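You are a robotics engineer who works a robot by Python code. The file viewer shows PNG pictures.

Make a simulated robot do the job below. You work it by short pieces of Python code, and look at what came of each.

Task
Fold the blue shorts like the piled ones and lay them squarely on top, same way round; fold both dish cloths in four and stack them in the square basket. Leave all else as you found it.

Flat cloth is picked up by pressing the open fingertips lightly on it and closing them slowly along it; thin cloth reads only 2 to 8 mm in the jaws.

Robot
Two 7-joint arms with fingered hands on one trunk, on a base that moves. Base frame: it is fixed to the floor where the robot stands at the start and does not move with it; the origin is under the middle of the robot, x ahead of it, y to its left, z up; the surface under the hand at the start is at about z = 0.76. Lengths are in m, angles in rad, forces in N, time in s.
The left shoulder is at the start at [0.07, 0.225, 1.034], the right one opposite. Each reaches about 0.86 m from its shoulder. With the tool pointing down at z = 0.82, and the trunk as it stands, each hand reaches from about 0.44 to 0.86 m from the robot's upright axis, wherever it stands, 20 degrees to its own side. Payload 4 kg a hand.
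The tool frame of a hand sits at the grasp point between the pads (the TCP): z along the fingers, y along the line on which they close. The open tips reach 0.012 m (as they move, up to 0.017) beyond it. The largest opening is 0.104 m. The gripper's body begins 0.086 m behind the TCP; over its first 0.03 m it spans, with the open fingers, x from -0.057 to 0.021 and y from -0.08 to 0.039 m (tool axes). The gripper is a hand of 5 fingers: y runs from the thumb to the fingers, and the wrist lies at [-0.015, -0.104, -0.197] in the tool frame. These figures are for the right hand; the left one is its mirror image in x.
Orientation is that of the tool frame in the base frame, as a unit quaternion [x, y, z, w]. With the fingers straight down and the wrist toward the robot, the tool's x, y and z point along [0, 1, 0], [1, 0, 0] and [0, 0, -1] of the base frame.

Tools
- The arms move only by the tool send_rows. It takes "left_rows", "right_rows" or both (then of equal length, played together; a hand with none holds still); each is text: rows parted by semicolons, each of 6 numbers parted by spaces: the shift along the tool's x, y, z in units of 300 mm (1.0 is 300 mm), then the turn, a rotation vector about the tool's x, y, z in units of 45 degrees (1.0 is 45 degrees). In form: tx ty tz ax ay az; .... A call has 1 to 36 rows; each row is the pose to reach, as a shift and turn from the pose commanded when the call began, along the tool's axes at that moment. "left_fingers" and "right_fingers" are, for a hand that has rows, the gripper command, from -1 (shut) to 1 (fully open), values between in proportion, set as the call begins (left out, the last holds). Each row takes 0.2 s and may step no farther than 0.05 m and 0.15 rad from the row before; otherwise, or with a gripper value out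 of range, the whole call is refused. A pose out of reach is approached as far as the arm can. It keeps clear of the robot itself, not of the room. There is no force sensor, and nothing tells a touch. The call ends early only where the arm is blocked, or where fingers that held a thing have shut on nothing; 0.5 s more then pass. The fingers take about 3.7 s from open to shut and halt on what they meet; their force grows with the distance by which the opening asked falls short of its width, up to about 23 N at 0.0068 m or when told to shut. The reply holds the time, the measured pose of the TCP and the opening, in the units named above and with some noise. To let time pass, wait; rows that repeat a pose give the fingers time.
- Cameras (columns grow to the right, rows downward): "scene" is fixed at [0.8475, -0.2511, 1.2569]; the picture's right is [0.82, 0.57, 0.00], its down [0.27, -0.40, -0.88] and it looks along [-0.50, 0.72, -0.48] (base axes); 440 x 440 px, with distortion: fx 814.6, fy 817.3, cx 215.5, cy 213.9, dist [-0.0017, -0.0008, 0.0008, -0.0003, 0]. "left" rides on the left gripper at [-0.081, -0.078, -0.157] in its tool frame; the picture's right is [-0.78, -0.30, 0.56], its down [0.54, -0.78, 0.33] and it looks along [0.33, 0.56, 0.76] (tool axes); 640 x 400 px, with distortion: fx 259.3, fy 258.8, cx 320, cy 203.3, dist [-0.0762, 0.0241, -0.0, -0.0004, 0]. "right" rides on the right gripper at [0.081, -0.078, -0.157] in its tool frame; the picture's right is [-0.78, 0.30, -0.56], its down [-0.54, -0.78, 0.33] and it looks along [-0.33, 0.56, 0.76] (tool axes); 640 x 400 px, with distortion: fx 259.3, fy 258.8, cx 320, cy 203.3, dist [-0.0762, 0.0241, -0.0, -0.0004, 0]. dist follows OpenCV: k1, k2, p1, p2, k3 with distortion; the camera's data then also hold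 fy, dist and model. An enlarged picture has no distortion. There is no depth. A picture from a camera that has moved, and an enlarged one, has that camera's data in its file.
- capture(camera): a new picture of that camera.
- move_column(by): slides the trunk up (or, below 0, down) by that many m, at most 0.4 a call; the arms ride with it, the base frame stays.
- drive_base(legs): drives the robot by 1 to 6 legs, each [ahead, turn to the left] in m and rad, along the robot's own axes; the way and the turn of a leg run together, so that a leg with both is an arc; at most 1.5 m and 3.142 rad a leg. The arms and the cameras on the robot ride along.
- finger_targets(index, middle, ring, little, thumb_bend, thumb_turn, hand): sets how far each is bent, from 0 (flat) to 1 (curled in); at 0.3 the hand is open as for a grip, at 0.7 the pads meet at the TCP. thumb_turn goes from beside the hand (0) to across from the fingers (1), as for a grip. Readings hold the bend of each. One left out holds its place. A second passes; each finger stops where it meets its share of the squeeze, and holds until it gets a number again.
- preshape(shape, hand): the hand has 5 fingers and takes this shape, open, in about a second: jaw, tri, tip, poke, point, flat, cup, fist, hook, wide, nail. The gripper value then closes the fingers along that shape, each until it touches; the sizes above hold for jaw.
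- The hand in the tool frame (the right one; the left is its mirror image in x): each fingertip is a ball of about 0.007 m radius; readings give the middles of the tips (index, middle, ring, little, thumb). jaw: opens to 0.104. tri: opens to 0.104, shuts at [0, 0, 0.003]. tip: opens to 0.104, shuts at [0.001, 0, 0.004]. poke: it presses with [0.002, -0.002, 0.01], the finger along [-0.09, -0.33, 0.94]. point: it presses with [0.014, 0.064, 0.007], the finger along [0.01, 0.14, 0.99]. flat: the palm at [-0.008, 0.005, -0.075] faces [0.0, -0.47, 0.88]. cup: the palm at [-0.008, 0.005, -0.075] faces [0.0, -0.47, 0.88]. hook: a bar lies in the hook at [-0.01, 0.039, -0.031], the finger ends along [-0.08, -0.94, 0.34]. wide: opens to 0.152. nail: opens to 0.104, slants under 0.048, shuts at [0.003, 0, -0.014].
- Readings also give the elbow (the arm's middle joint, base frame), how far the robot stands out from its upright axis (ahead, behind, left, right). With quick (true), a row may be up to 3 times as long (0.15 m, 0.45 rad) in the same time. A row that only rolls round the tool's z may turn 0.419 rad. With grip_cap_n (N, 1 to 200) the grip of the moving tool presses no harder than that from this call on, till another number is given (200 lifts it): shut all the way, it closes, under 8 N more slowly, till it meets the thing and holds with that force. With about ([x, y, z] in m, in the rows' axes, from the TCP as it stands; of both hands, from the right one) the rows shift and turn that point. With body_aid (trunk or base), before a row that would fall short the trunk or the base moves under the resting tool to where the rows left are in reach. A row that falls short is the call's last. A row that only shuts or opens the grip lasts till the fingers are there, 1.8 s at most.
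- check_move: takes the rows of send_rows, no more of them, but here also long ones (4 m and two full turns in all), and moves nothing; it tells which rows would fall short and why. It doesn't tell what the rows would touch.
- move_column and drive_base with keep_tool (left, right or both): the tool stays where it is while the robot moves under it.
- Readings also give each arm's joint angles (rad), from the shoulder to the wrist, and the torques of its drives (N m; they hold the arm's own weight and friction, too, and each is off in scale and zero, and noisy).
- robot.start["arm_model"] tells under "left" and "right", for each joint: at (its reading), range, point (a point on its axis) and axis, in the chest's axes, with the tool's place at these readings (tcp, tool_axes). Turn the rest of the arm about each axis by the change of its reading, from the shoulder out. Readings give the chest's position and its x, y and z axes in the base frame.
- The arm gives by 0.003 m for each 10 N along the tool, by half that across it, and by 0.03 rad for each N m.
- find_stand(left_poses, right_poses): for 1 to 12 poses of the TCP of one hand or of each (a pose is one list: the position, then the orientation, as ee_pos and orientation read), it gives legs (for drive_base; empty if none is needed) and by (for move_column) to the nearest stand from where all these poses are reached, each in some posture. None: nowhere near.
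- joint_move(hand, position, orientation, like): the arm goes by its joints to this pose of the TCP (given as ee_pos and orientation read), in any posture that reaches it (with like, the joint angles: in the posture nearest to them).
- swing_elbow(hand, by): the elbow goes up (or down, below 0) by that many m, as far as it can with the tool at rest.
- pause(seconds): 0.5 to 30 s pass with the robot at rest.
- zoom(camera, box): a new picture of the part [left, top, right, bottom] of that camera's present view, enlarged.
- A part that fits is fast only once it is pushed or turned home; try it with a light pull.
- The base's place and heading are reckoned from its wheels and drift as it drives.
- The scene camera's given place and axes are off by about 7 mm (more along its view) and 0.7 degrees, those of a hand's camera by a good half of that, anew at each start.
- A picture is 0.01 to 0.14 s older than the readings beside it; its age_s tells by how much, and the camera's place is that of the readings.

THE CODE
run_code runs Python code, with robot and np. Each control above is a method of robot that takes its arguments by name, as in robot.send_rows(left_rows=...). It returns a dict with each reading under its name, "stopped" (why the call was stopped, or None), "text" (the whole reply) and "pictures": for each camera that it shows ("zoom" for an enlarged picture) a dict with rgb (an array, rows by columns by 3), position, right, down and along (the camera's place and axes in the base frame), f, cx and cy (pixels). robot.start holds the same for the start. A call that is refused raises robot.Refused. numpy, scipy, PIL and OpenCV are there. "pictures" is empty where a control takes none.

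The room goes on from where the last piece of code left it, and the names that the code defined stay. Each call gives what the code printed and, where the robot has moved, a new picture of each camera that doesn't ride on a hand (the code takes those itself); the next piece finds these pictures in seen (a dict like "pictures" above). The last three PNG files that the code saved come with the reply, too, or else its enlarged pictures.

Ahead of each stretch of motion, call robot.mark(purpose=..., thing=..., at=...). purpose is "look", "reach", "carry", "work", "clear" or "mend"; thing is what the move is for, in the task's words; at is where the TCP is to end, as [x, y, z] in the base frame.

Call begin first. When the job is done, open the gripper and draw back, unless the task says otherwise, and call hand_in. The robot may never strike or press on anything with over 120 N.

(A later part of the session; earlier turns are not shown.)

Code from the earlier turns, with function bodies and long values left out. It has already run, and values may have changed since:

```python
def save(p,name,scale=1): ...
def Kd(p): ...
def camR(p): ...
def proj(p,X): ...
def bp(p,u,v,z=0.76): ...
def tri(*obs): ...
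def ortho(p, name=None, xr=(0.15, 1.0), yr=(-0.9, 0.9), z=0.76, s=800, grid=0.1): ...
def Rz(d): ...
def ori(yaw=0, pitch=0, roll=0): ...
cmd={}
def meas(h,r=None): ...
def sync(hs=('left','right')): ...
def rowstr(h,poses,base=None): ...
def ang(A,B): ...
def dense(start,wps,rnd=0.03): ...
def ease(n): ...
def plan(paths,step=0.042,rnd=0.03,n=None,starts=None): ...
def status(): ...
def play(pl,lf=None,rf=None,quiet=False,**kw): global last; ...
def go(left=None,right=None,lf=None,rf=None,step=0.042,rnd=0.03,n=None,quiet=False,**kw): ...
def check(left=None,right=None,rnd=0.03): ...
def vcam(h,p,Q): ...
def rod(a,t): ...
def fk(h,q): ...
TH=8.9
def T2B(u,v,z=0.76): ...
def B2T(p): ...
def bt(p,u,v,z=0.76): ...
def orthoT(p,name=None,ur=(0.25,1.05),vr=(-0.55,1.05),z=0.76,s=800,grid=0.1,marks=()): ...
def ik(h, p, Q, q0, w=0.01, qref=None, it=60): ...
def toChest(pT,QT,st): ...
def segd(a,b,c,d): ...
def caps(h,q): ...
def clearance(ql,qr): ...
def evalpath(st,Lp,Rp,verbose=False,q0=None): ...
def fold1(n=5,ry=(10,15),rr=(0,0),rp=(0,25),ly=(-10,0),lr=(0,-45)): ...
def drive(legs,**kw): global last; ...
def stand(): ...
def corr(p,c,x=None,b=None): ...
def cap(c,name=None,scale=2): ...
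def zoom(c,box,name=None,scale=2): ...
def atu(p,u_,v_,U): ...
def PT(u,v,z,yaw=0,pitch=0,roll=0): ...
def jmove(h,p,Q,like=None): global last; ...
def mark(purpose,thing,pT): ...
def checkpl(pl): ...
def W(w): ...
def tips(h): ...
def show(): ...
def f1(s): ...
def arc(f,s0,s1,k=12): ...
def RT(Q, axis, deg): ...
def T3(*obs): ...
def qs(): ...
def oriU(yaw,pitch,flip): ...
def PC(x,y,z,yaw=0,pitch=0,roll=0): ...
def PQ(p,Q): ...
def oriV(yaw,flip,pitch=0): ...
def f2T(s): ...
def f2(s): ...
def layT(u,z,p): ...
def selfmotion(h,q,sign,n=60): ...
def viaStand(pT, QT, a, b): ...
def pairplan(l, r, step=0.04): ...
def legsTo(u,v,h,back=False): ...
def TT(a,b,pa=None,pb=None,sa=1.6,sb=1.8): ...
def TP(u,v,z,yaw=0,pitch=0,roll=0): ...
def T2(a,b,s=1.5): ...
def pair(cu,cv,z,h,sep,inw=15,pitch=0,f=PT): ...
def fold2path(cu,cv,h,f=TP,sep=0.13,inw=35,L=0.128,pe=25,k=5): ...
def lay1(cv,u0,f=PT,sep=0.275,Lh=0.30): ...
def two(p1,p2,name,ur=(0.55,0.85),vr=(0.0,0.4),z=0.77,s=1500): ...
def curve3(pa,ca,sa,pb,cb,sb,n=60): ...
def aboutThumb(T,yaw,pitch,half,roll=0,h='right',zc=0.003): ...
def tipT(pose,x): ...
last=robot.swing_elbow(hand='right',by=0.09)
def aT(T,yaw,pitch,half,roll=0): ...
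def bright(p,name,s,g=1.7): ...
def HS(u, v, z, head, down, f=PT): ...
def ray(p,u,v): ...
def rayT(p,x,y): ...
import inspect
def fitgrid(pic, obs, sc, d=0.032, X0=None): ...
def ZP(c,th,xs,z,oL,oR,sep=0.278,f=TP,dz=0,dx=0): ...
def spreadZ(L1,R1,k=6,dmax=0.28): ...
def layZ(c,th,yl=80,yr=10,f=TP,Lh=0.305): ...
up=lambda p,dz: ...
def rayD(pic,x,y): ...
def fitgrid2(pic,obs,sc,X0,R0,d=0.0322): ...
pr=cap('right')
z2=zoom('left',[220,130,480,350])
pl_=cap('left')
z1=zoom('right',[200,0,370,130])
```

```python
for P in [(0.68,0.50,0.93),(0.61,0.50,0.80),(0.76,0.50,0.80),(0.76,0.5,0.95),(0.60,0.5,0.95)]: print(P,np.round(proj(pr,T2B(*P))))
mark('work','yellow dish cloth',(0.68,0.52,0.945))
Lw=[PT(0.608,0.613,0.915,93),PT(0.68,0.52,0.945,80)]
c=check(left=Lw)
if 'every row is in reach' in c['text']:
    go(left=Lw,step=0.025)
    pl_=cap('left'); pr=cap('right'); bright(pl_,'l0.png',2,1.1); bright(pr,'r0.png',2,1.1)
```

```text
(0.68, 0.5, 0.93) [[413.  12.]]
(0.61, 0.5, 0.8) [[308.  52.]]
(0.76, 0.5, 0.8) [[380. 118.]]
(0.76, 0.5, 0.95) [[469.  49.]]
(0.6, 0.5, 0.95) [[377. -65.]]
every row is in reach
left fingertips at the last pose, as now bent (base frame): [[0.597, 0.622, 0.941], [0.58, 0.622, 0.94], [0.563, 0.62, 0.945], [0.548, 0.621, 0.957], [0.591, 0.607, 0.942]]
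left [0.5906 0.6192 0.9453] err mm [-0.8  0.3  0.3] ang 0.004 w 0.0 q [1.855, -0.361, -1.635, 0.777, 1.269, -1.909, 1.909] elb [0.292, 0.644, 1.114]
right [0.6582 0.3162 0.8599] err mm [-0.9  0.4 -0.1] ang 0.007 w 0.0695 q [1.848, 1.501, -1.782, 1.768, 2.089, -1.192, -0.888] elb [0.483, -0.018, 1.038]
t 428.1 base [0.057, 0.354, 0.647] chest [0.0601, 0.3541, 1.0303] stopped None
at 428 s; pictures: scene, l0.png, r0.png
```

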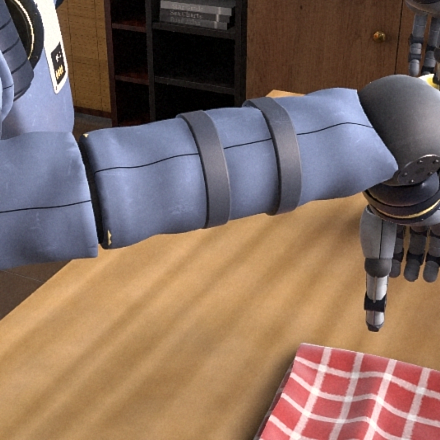

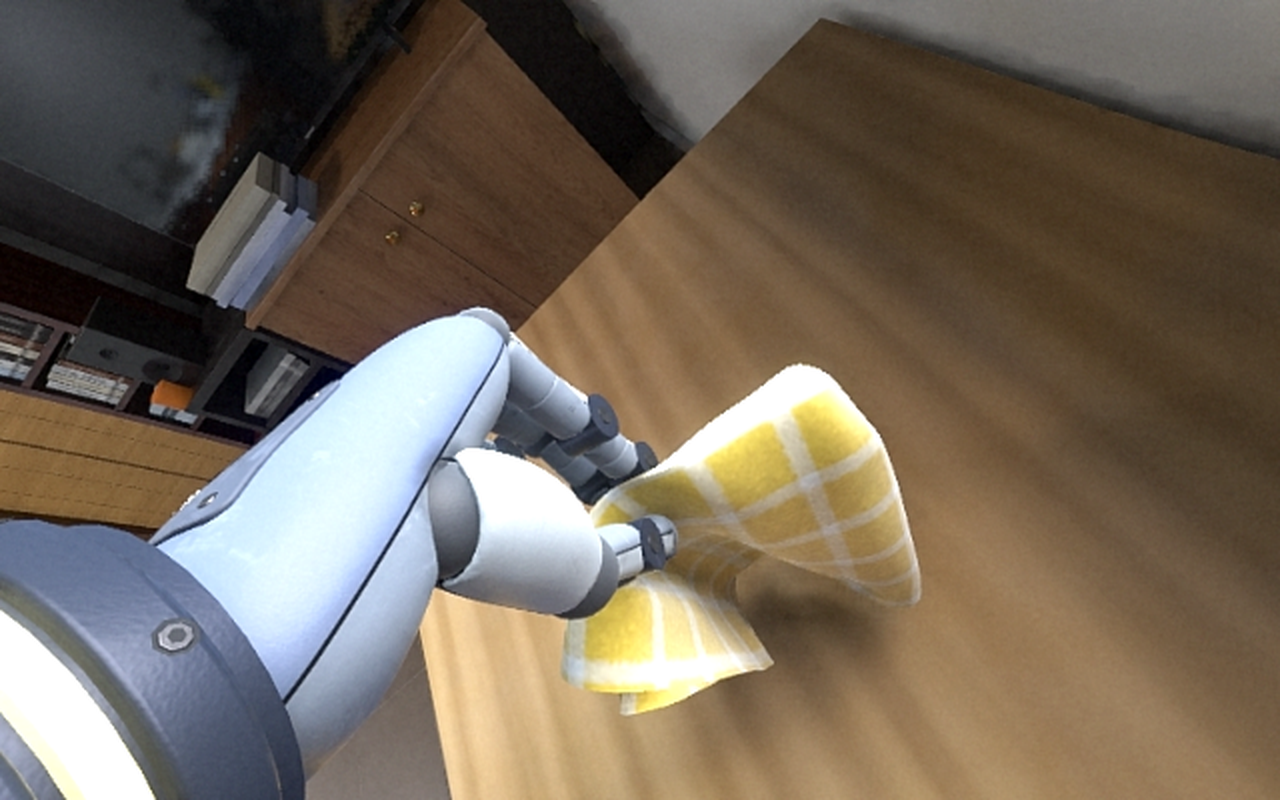

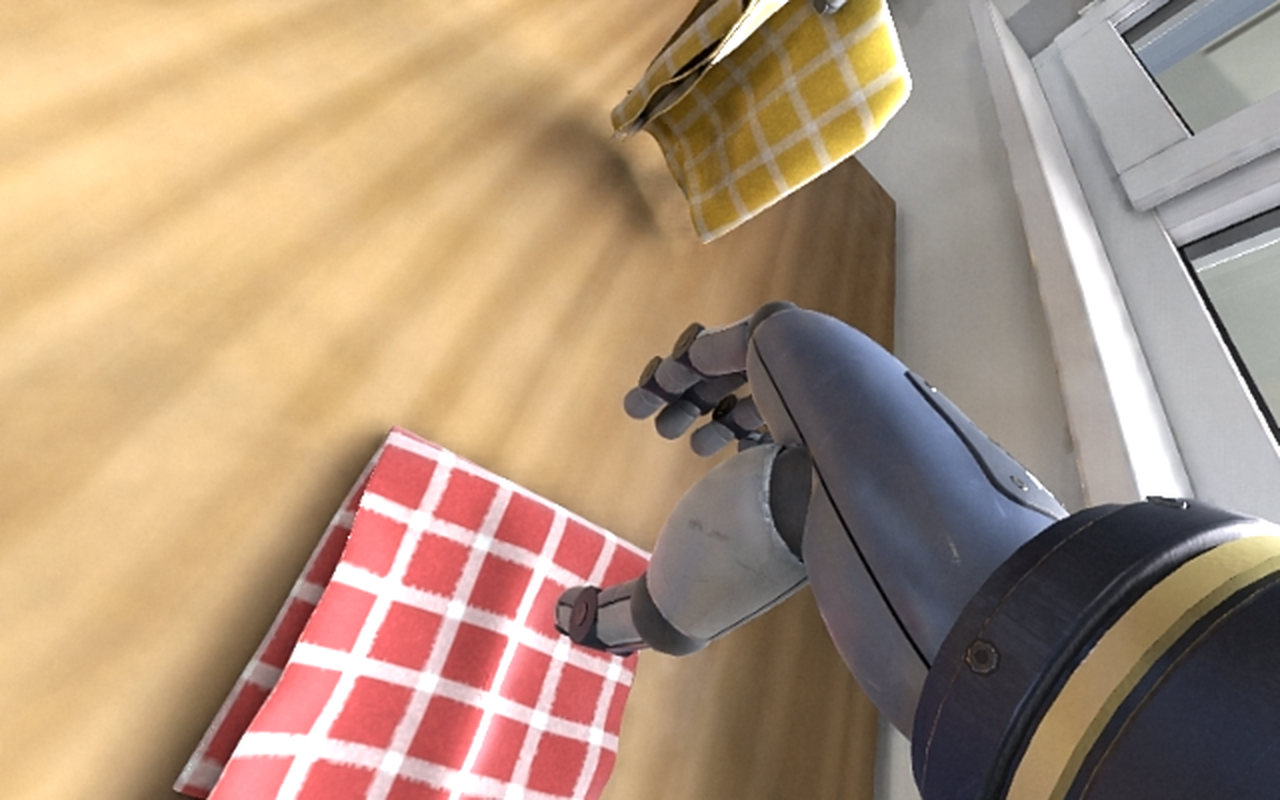

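```python
z1=zoom('right',[285,0,475,135]); bright(z1,'z0.png',2,1.3)
z2=zoom('left',[250,160,480,380]); bright(z2,'z1.png',2,1.1)
print('crease corner',T3((pr,705/2,243/2),(pl_,915/2,602/2)),'hem corner',T3((pr,620/2,137/2),(pl_,773/2,664/2)))
```

```text
crease corner (array([0.7198, 0.4574, 0.7893]), np.float64(0.0007)) hem corner (array([0.6311, 0.4733, 0.7959]), np.float64(0.0058))
at 431 s; pictures: z0.png, z1.png
```

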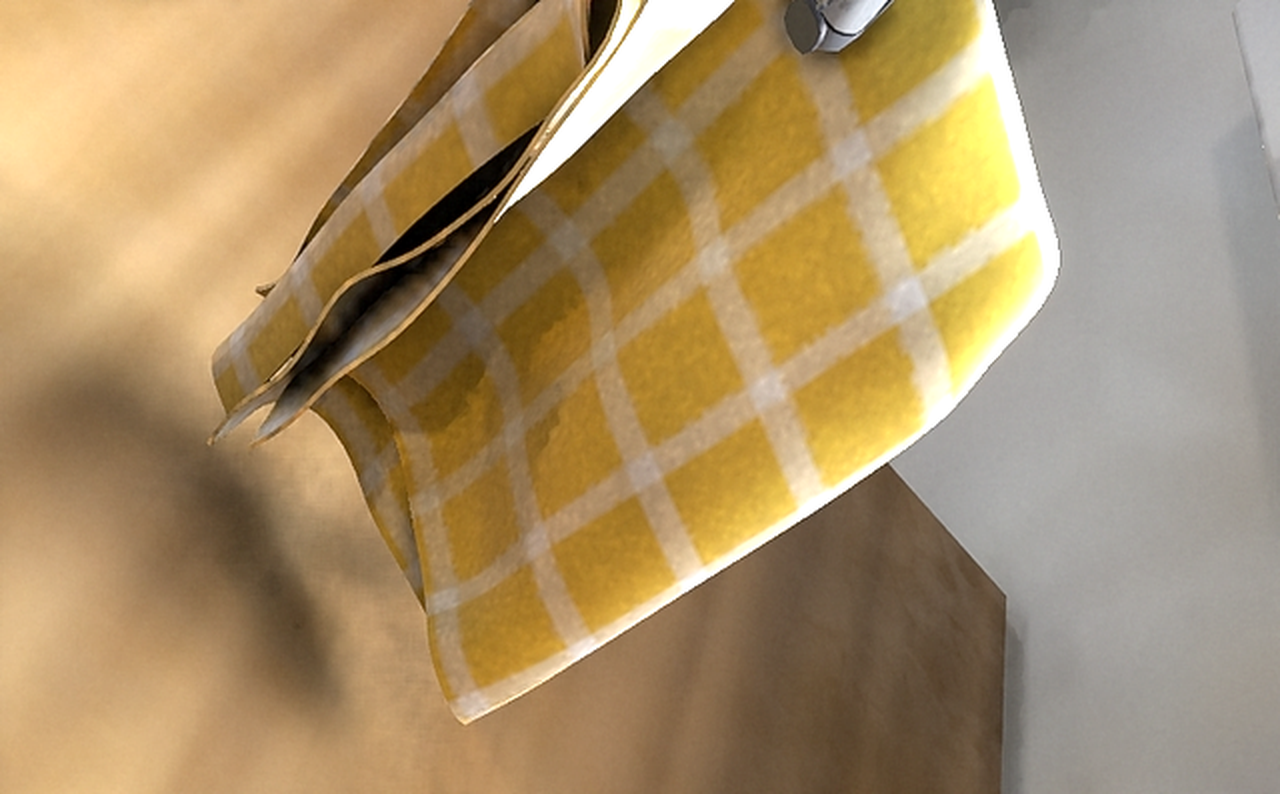

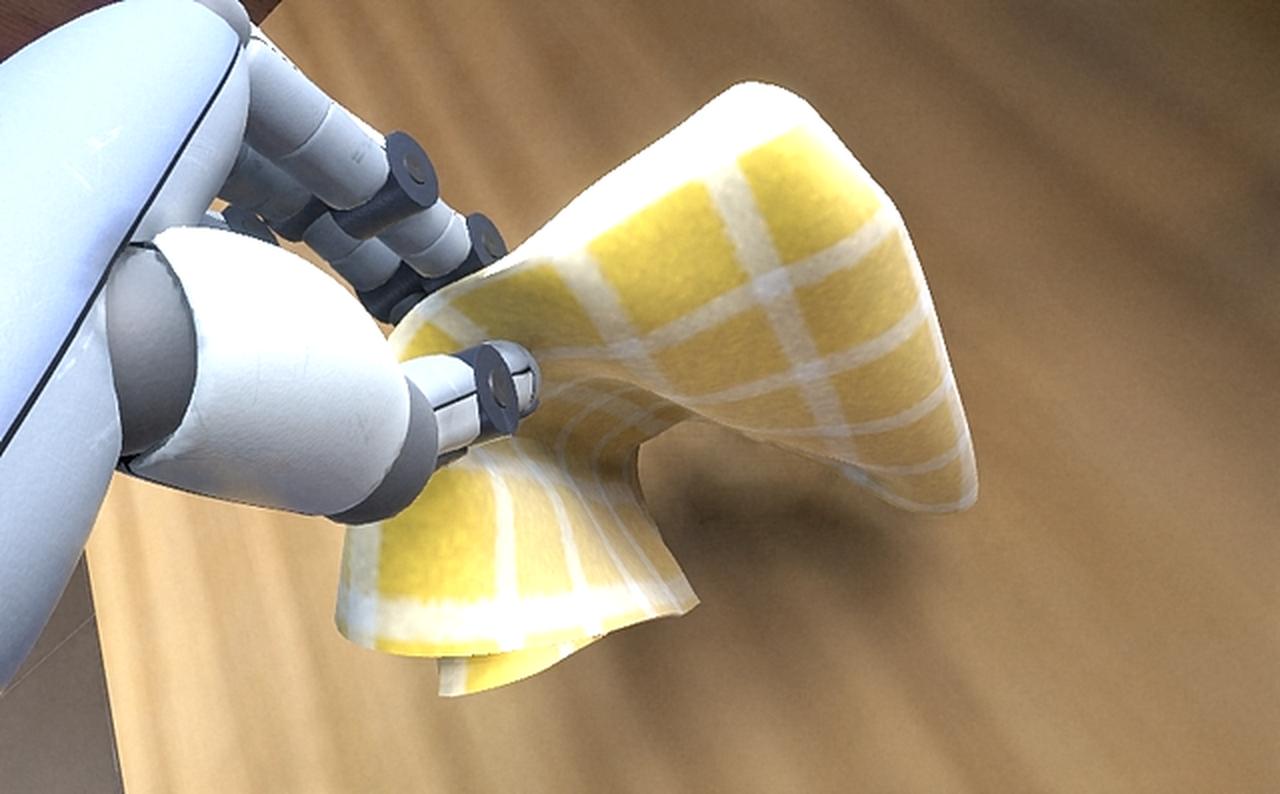

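```python
z1=zoom('right',[70,190,350,400]); bright(z1,'z0.png',2,0.95)
ps=cap('scene'); z3=zoom('scene',[240,290,440,440]); bright(z3,'z1.png',2,0.95)
print('near crease corner',T3((pr,392/2,427/2),(ps,301,343)))
for z in (0.775,0.783):
    print(z,[bt(pr,x/2,y/2,z)[:2] for x,y in [(392,427),(450,453),(520,490),(600,530),(648,553)]])
print({k:last[k] for k in last if 'out' in k or 'stand' in k})
```

```text
near crease corner (array([0.6165, 0.2162, 0.7837]), np.float64(0.0024))
0.775 [array([0.6142, 0.2184]), array([0.6422, 0.2215]), array([0.6805, 0.2228]), array([0.729 , 0.2254]), array([0.7613, 0.2275])]
0.783 [array([0.6143, 0.2155]), array([0.6415, 0.2185]), array([0.6785, 0.2198]), array([0.7254, 0.2223]), array([0.7565, 0.2242])]
{"left joints allow a turn about the tool's z of": [2.967, 0.0], 'stands out': [0.62, 0.27, 0.31, 0.61]}
at 431 s; pictures: z0.png, z1.png
```

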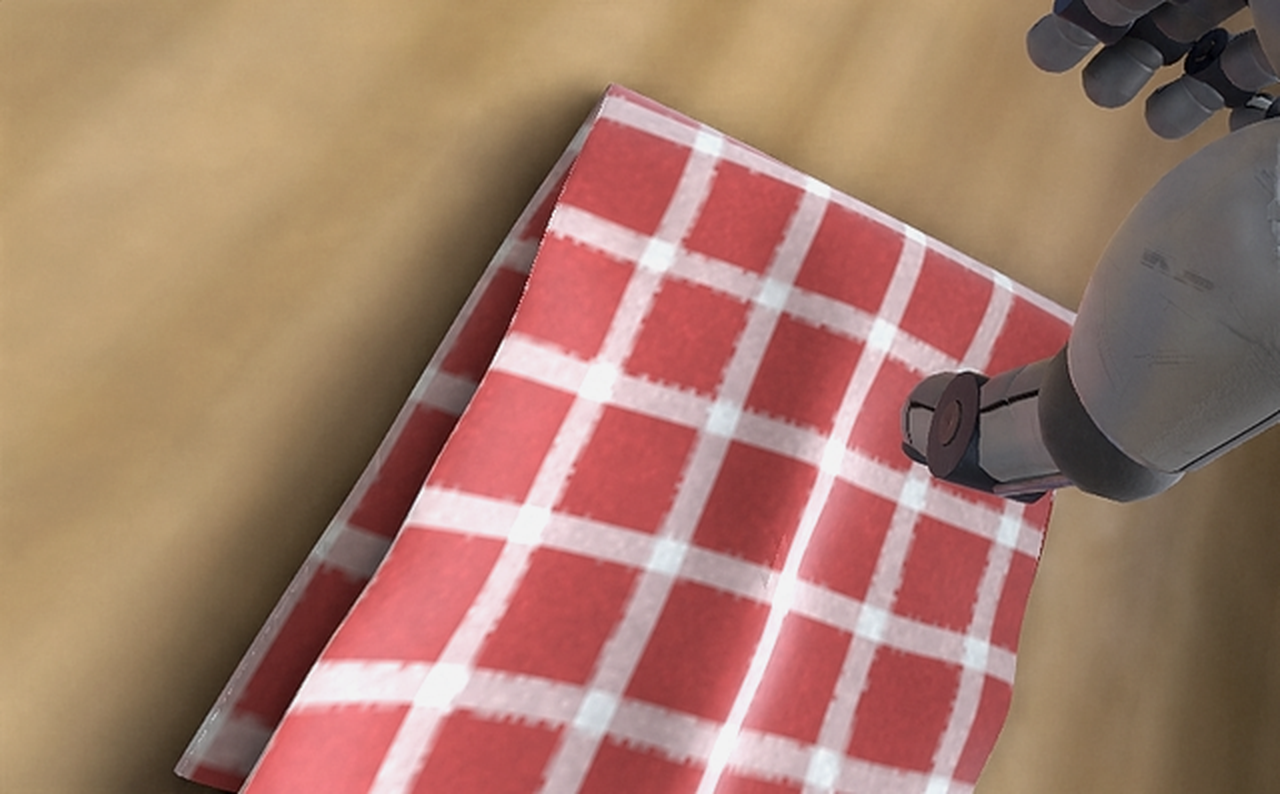

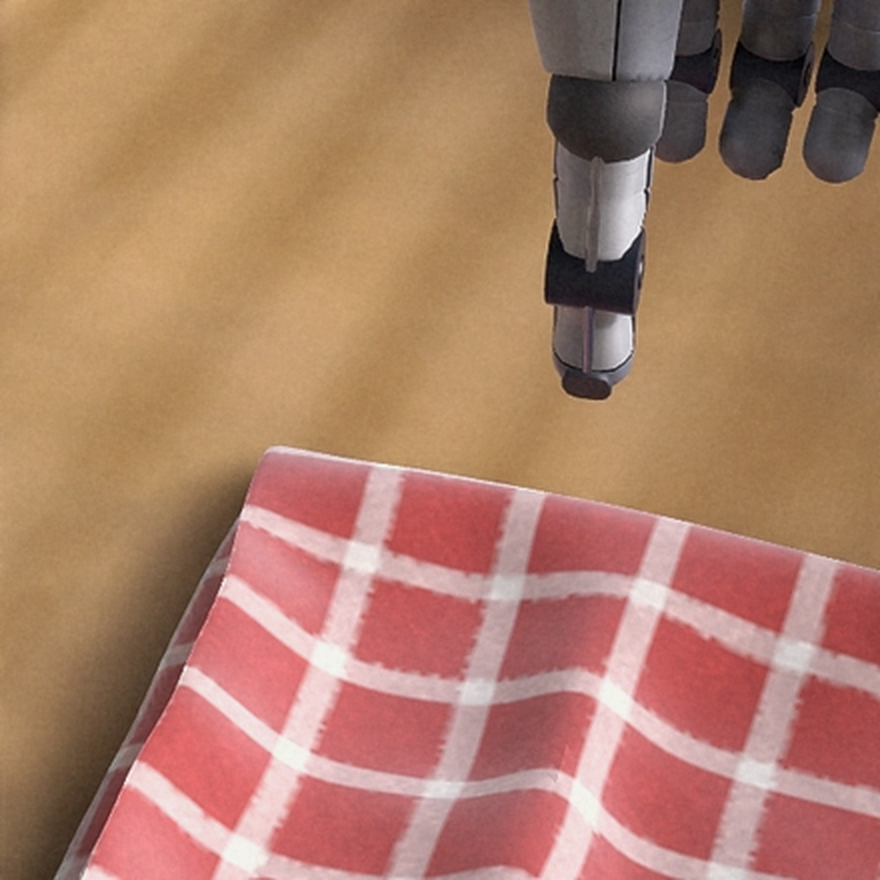

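```python
mark('reach','red dish cloth',(0.694,0.206,0.773))
go(right=[PT(0.694,0.207,0.80,93,1),PT(0.694,0.207,0.7729,93,1)],rf=W(0.055),step=0.022,quiet=True); show()
go(right=[cmd['right']],rf=W(0.022),n=5,grip_cap_n=12); show()
pr=cap('right'); z1=zoom('right',[150,130,450,400]); bright(z1,'z0.png',2,1.0)
z3=zoom('scene',[240,290,440,440]); bright(z3,'z1.png',2,0.95)
```

```text
left T [0.679  0.5212 0.9452] w 0.0 bend [0.7, 0.71, 0.72, 0.72, 0.68, 1.0] tq [16.0, 3.68, 3.39, -1.98, -0.77, -0.33, 0.12]
   tips [[-0.0056, 0.0025, 0.0031], [0.0109, 0.003, 0.0055], [0.0273, 0.0004, 0.0002], [0.0429, 0.0009, -0.0111], [0.0002, -0.0123, 0.0029]]
   tipz [0.9351 0.9327 0.938  0.9493 0.9353]
right T [0.6935 0.2082 0.7744] w 0.0554 bend [0.49, 0.49, 0.49, 0.49, 0.49, 1.0] tq [9.97, -1.47, 7.55, -0.16, 0.12, 0.2, -0.09]
   tips [[0.0064, 0.0345, 0.0039], [-0.0105, 0.0342, 0.0037], [-0.0283, 0.0352, 0.0004], [-0.0421, 0.037, -0.013], [0.0002, -0.0358, 0.0028]]
   tipz [0.7638 0.7642 0.7676 0.7811 0.7642]
left [0.5902 0.62   0.9451] err mm [-1.2  1.1  0.1] ang 0.001 w 0.0 q [1.854, -0.36, -1.635, 0.777, 1.269, -1.908, 1.911] elb [0.292, 0.644, 1.114]
right [0.6526 0.3129 0.7742] err mm [-1.   1.   1.3] ang 0.007 w 0.0139 q [1.665, 1.497, -1.857, 1.751, 2.131, -1.0, -1.101] elb [0.485, -0.016, 1.029]
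t 434.3 base [0.057, 0.354, 0.647] chest [0.0595, 0.3546, 1.0304] stopped None
left T [0.679  0.5212 0.9451] w 0.0 bend [0.7, 0.71, 0.72, 0.72, 0.68, 1.0] tq [16.35, 3.79, 3.42, -1.63, -0.72, -0.34, 0.04]
   tips [[-0.0056, 0.0025, 0.0031], [0.0109, 0.003, 0.0055], [0.0273, 0.0004, 0.0002], [0.0429, 0.0009, -0.0111], [0.0002, -0.0123, 0.0029]]
   tipz [0.935  0.9326 0.9379 0.9492 0.9352]
right T [0.6932 0.2082 0.7742] w 0.0139 bend [0.68, 0.66, 0.7, 0.7, 0.63, 1.0] tq [10.44, -0.86, 7.16, -1.31, 0.04, 0.14, 0.04]
   tips [[0.0051, 0.0097, 0.0036], [-0.0109, 0.0125, 0.0038], [-0.0287, 0.0072, 0.0002], [-0.0431, 0.0091, -0.0115], [-0.0006, -0.0135, 0.0016]]
   tipz [0.7637 0.7636 0.7673 0.7791 0.7654]
at 435 s; pictures: scene, z0.png, z1.png
```

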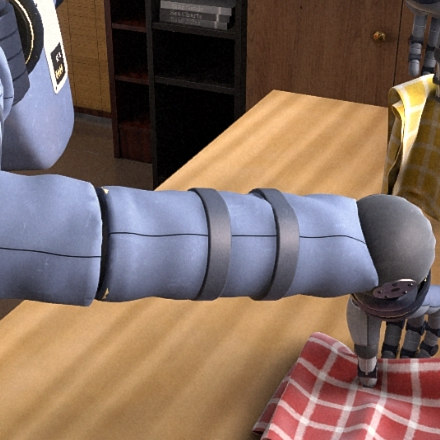

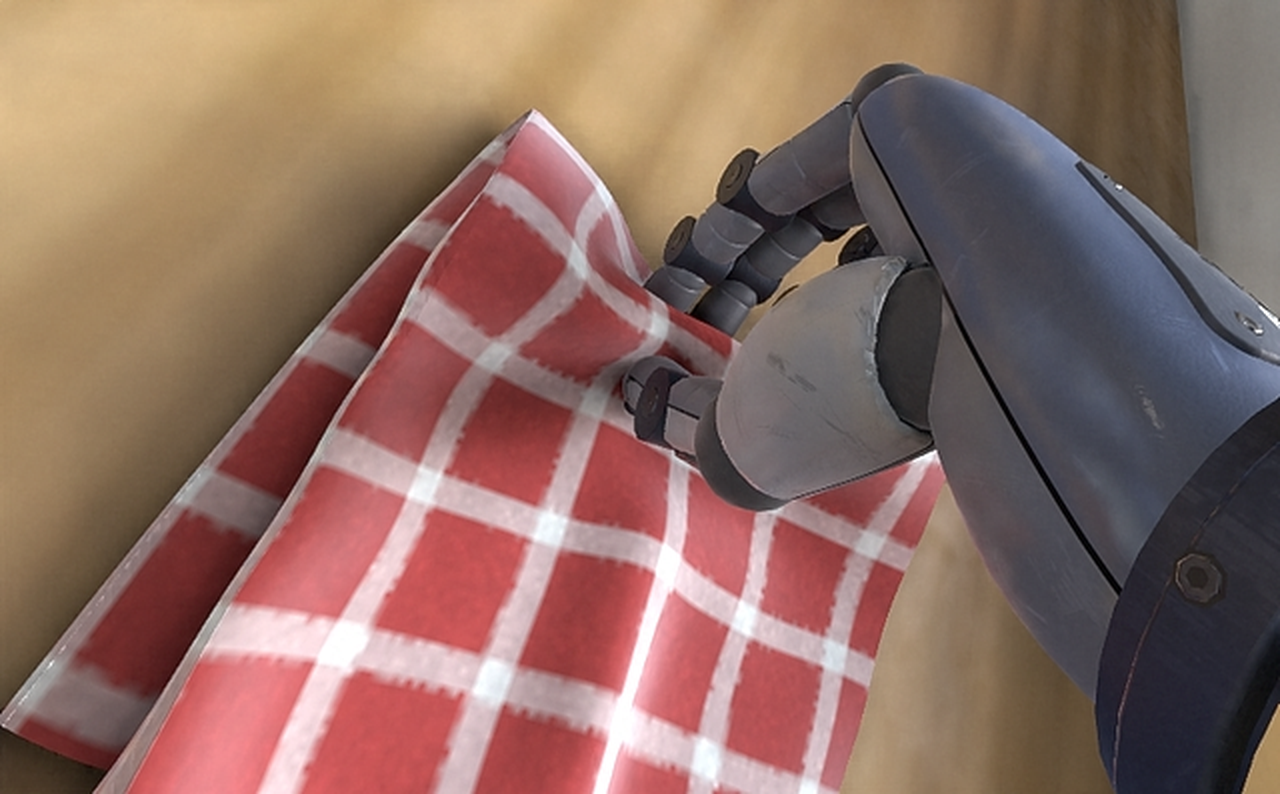

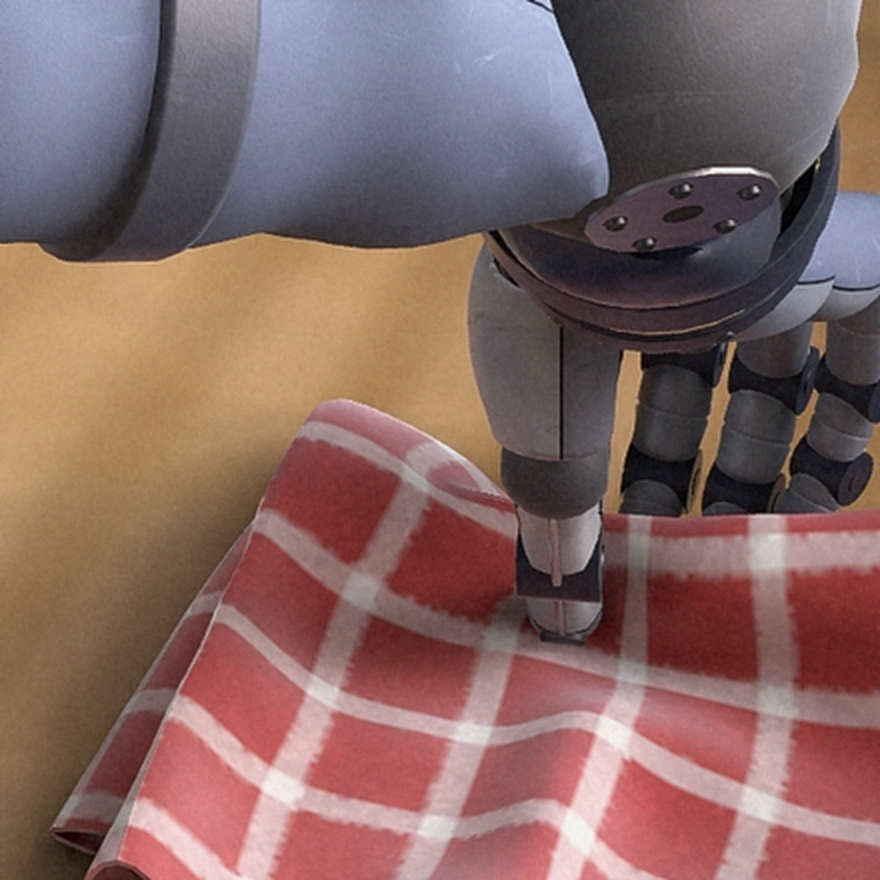

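```python
go(right=[cmd['right']],rf=-1,n=1,quiet=True); show()
mark('carry','red dish cloth',(0.694,0.185,0.85))
go(right=[PT(0.694,0.206,0.782,93,1),PT(0.695,0.19,0.845,93,0)],step=0.018); show()
pr=cap('right'); bright(pr,'r0.png',2,1.0)
z3=zoom('scene',[220,220,440,440]); bright(z3,'z1.png',2,0.95)
```

```text
left T [0.6792 0.521  0.9451] w 0.0 bend [0.7, 0.71, 0.72, 0.72, 0.68, 1.0] tq [16.71, 3.69, 3.28, -1.91, -0.73, -0.3, 0.1]
   tips [[-0.0056, 0.0025, 0.0031], [0.0109, 0.003, 0.0055], [0.0273, 0.0004, 0.0002], [0.0429, 0.0009, -0.0111], [0.0002, -0.0123, 0.0029]]
   tipz [0.935  0.9326 0.9379 0.9492 0.9352]
right T [0.6935 0.2075 0.7741] w 0.0087 bend [0.7, 0.7, 0.7, 0.71, 0.65, 1.0] tq [9.22, -1.25, 7.25, -0.59, 0.3, 0.22, 0.05]
   tips [[0.0053, 0.0063, 0.0029], [-0.0109, 0.0085, 0.0028], [-0.0278, 0.0046, 0.0007], [-0.0434, 0.006, -0.0124], [0.0013, -0.0114, 0.0012]]
   tipz [0.7643 0.7645 0.7666 0.7798 0.7657]
left [0.5905 0.6198 0.945 ] err mm [-0.9  0.9  0. ] ang 0.002 w 0.0 q [1.854, -0.36, -1.635, 0.777, 1.269, -1.908, 1.911] elb [0.292, 0.644, 1.114]
right [0.6563 0.296  0.845 ] err mm [-0.9  0.8  0. ] ang 0.006 w 0.0026 q [1.754, 1.538, -1.724, 1.749, 2.119, -1.216, -1.007] elb [0.475, -0.026, 1.033]
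t 437.1 base [0.057, 0.354, 0.647] chest [0.0599, 0.3544, 1.0303] stopped None
left T [0.6793 0.521  0.945 ] w 0.0 bend [0.7, 0.71, 0.72, 0.72, 0.68, 1.0] tq [16.56, 3.6, 3.41, -1.79, -0.72, -0.38, 0.05]
   tips [[-0.0056, 0.0025, 0.0031], [0.0109, 0.003, 0.0055], [0.0273, 0.0004, 0.0002], [0.0429, 0.0009, -0.0111], [0.0002, -0.0123, 0.0029]]
   tipz [0.9349 0.9325 0.9379 0.9492 0.9351]
right T [0.6942 0.1909 0.845 ] w 0.0026 bend [0.7, 0.71, 0.71, 0.72, 0.67, 1.0] tq [11.36, -2.25, 8.32, -0.86, 0.53, 0.35, 0.12]
   tips [[0.0067, 0.0053, 0.0042], [-0.0102, 0.0048, 0.003], [-0.0282, 0.0007, 0.0013], [-0.0428, 0.0022, -0.0122], [0.0005, -0.0109, 0.0023]]
   tipz [0.8338 0.835  0.8367 0.8502 0.8356]
at 438 s; pictures: scene, r0.png, z1.png
```

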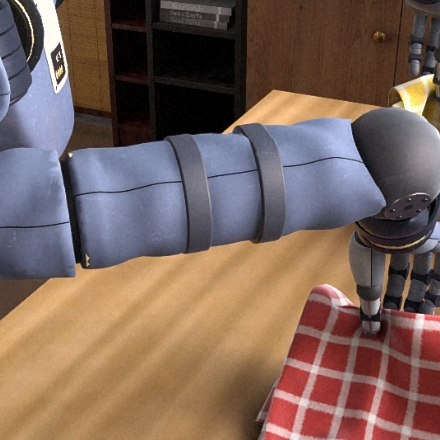

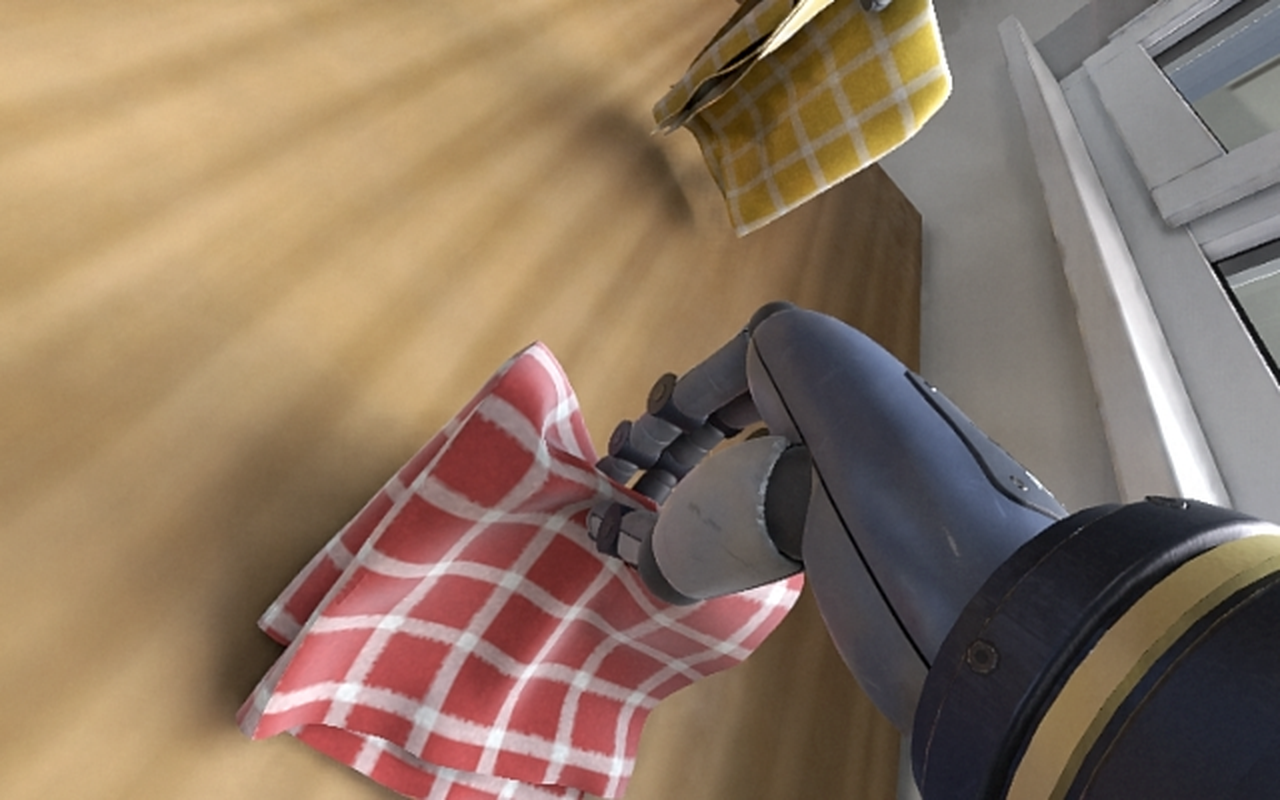

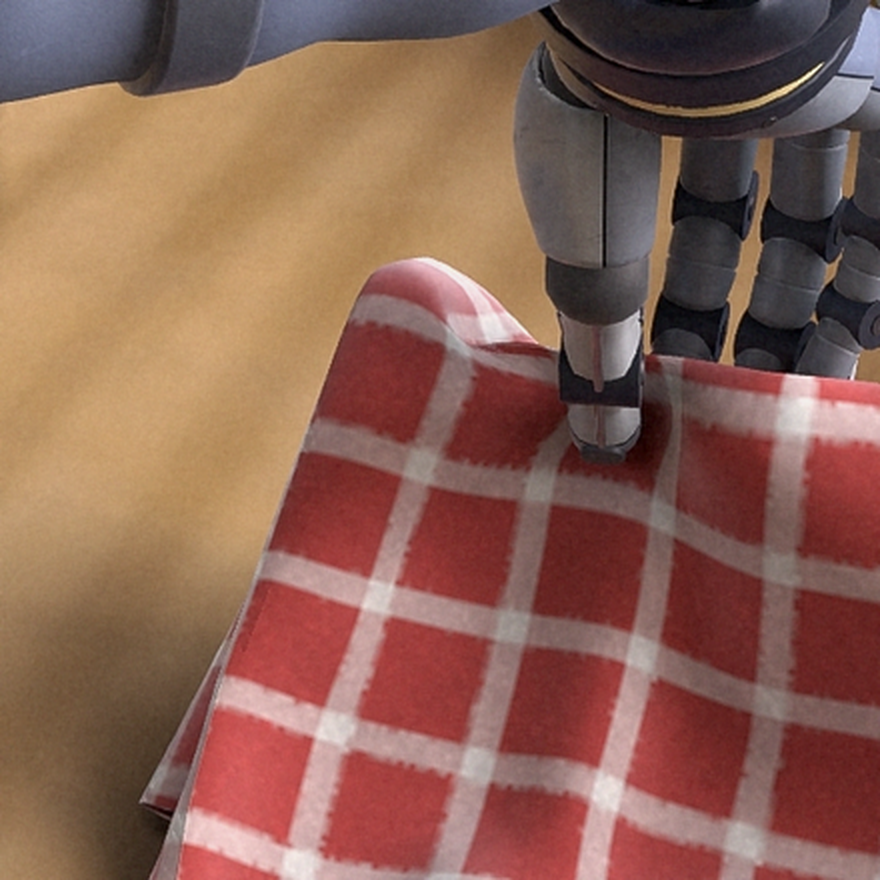

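```python
def layB(c,yaw,zf,f=TP,s_end=0.047,roll=0):
    Y=np.array([np.cos(np.radians(yaw)),np.sin(np.radians(yaw))])
    w=[(-0.20,0.98,0),(-0.175,0.925,0),(-0.12,0.905,-5),(-0.06,0.875,-12),(-0.01,0.842,-15),(s_end-0.02,zf+0.042,-15),(s_end,zf+0.026,-15)]
    return [f(*(np.array(c)+s*Y),z,yaw,p,roll) for s,z,p in w]
cB=(0.835,-0.325)
for B1 in [(0.15,-0.10,-40,0),(0.15,-0.13,-35,0),(0.15,-0.16,-30,0)]:
    Lp=layB(cB,-90,0.77); Rh=TP(0.60,-0.53,1.04,40)
    print(B1,evalpath(B1,Lp,[Rh]*len(Lp),B1[2]==-40,qs()))
for B2 in [(0.15,-0.10,3,0),(0.15,-0.13,5,0),(0.15,-0.13,10,0)]:
    Rp=layB(cB,90,0.78); Lh=TP(0.72,-0.02,1.0,-50)
    print(B2,evalpath(B2,[Lh]*len(Rp),Rp,B2[2]==3,qs()))
```

```text
[ 1.63  1.21 -1.19  1.35  1.91 -1.5  -0.67] [ 1.81  0.3  -1.31  0.93  1.98 -1.47 -0.67] 0.000 0.000 clr 0.330 0.295
[ 1.48  1.2  -1.17  1.4   1.89 -1.37 -0.67] [ 1.79  0.29 -1.26  0.93  1.94 -1.5  -0.66] 0.000 0.000 clr 0.330 0.296
[ 1.51  1.03 -1.23  1.33  1.78 -1.38 -0.58] [ 1.79  0.29 -1.26  0.93  1.93 -1.5  -0.66] 0.000 0.000 clr 0.330 0.296
[ 1.54  0.82 -1.32  1.17  1.68 -1.39 -0.53] [ 1.79  0.29 -1.26  0.93  1.93 -1.5  -0.66] 0.000 0.000 clr 0.282 0.296
[ 1.52  0.64 -1.36  0.99  1.63 -1.37 -0.54] [ 1.79  0.29 -1.25  0.93  1.93 -1.5  -0.66] 0.000 0.000 clr 0.233 0.296
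[ 1.47  0.51 -1.33  0.84  1.58 -1.33 -0.58] [ 1.79  0.29 -1.25  0.93  1.93 -1.5  -0.66] 0.000 0.000 clr 0.208 0.296
[ 1.44  0.43 -1.29  0.73  1.54 -1.32 -0.62] [ 1.79  0.29 -1.25  0.93  1.93 -1.5  -0.66] 0.000 0.000 clr 0.197 0.296
(0.15, -0.1, -40, 0) [0.    0.197 0.295 0.73 ]
(0.15, -0.13, -35, 0) [0.    0.197 0.31  0.704]
(0.15, -0.16, -30, 0) [0.    0.197 0.3   0.664]
[ 1.69  0.54 -1.23  1.54  1.6  -1.33  0.1 ] [ 1.83  0.54 -1.72  0.06  2.26 -1.92 -1.81] 0.000 0.056 clr 0.330 0.297
[ 1.72  0.54 -1.27  1.54  1.62 -1.3   0.1 ] [ 1.73  0.5  -1.6   0.06  2.16 -1.87 -1.84] 0.000 0.042 clr 0.330 0.297
[ 1.72  0.55 -1.28  1.54  1.63 -1.3   0.1 ] [ 1.7   0.4  -1.49  0.06  1.99 -1.81 -1.77] 0.000 0.017 clr 0.323 0.297
[ 1.72  0.55 -1.28  1.54  1.63 -1.3   0.1 ] [ 1.64  0.46 -1.48  0.44  1.92 -1.66 -1.5 ] 0.000 0.000 clr 0.304 0.297
[ 1.72  0.55 -1.28  1.54  1.63 -1.3   0.1 ] [ 1.58  0.45 -1.45  0.61  1.85 -1.56 -1.35] 0.000 0.000 clr 0.260 0.297
[ 1.72  0.55 -1.28  1.54  1.63 -1.3   0.1 ] [ 1.53  0.41 -1.41  0.65  1.8  -1.52 -1.28] 0.000 0.000 clr 0.233 0.297
[ 1.72  0.55 -1.28  1.54  1.63 -1.3   0.1 ] [ 1.5   0.38 -1.38  0.66  1.77 -1.49 -1.25] 0.000 0.000 clr 0.222 0.297
(0.15, -0.1, 3, 0) [0.056 0.222 0.297 0.065]
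(0.15, -0.13, 5, 0) [0.062 0.222 0.303 0.065]
(0.15, -0.13, 10, 0) [0.051 0.222 0.303 0.065]
at 438 s; pictures: none, as the robot has not moved
```

```python
B1=(0.15,-0.14,-35,0); st=stand()
Lc=viaStand(*TP(0.82,-0.125,0.99,-90),st,B1); Rc=viaStand(*TP(0.60,-0.53,1.03,45),st,B1)
print(np.round(Lc[0],3),np.round(Rc[0],3))
Lw=[PT(0.60,0.70,0.98,35),PQ(*Lc)]; Rw=[PT(0.695,0.17,0.94,93),PT(0.70,0.30,1.0,100),PQ(*Rc)]
c=check(left=Lw,right=Rw)
pl=plan({'left':Lw,'right':Rw},0.04)
toT=lambda p:(B2T(p[0]),Rz(-TH)@p[1])
print(len(pl['left']),evalpath(st,[toT(p) for p in pl['left'][::2]],[toT(p) for p in pl['right'][::2]],False,qs()))
```

```text
[0.403 0.946 0.99 ] [0.665 0.566 1.03 ]
every row is in reach
left fingertips at the last pose, as now bent (base frame): [[0.252, 0.99, 0.986], [0.258, 1.006, 0.985], [0.26, 1.024, 0.99], [0.266, 1.038, 1.002], [0.24, 1.001, 0.987]]
right fingertips at the last pose, as now bent (base frame): [[0.56, 0.665, 1.026], [0.575, 0.672, 1.027], [0.593, 0.677, 1.029], [0.606, 0.684, 1.042], [0.573, 0.653, 1.028]]
18 [0.    0.229 0.179 0.903]
at 439 s; pictures: scene
```

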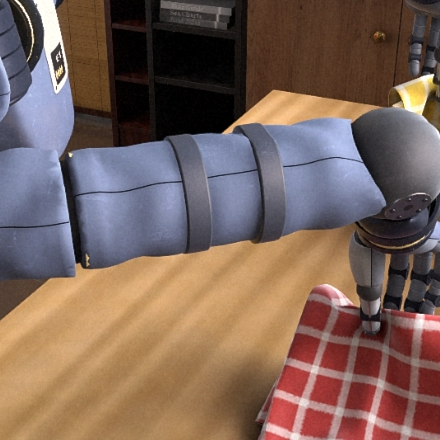

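```python
B2=(0.15,-0.14,8,0)
Rc=viaStand(*TP(0.77,-0.45,1.03,88),st,B2); print(np.round(Rc[0],3))
Rw=[PT(0.695,0.17,0.94,93),PQ(*Rc)]
c=check(left=Lw,right=Rw)
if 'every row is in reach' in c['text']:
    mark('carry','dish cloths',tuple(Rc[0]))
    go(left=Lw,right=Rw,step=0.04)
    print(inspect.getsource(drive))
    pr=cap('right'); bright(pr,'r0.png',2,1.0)
```

```text
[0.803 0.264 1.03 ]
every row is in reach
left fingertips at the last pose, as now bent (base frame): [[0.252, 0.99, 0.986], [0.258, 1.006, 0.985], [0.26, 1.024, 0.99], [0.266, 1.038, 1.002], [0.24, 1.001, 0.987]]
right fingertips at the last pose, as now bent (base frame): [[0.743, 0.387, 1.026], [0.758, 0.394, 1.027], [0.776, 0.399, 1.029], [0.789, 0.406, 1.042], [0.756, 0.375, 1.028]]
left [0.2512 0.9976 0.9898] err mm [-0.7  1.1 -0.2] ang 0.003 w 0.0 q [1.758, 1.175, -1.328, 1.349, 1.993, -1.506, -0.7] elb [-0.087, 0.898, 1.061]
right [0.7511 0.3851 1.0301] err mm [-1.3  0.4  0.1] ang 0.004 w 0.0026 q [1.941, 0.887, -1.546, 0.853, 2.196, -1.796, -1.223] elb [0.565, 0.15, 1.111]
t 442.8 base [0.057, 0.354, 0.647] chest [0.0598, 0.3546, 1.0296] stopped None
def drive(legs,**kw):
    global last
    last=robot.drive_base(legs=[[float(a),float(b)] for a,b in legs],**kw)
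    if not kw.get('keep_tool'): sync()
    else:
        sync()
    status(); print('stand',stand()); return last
at 443 s; pictures: scene, r0.png
```

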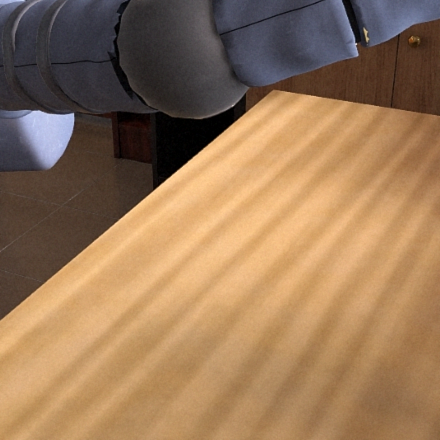

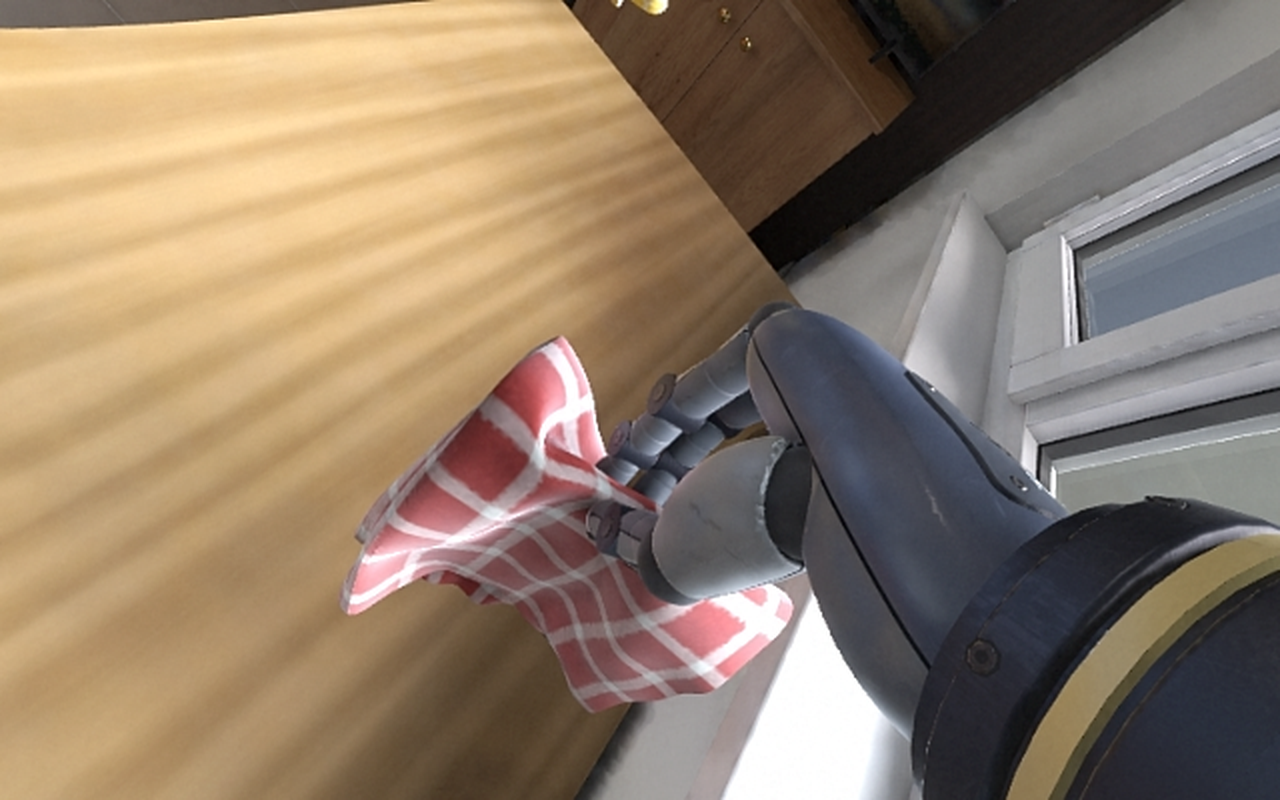

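```python
mark('carry','dish cloths',(0.82,-0.125,0.99))
drive([[-0.418,0],[0,np.radians(-35-stand()[2])]])
pr=cap('right'); pl_=cap('left'); bright(pr,'r0.png',2,1.2); bright(pl_,'l0.png',2,1.2)
```

```text
left [0.3994 0.2173 0.9896] err mm [0. 0. 0.] ang 0.000 w 0.0 q [1.756, 1.173, -1.328, 1.349, 1.991, -1.508, -0.7] elb [0.162, 0.478, 1.061]
right [ 0.0671 -0.5003  1.0296] err mm [0. 0. 0.] ang 0.000 w 0.0024 q [1.937, 0.887, -1.543, 0.852, 2.192, -1.796, -1.225] elb [-0.226, -0.435, 1.111]
t 448.6 base [-0.2642, 0.107, -0.469] chest [-0.2628, 0.1085, 1.0296] stopped None
stand (np.float64(-0.2428), np.float64(0.1479), np.float64(-35.77), np.float64(-0.0039))
at 449 s; pictures: scene, r0.png, l0.png
```

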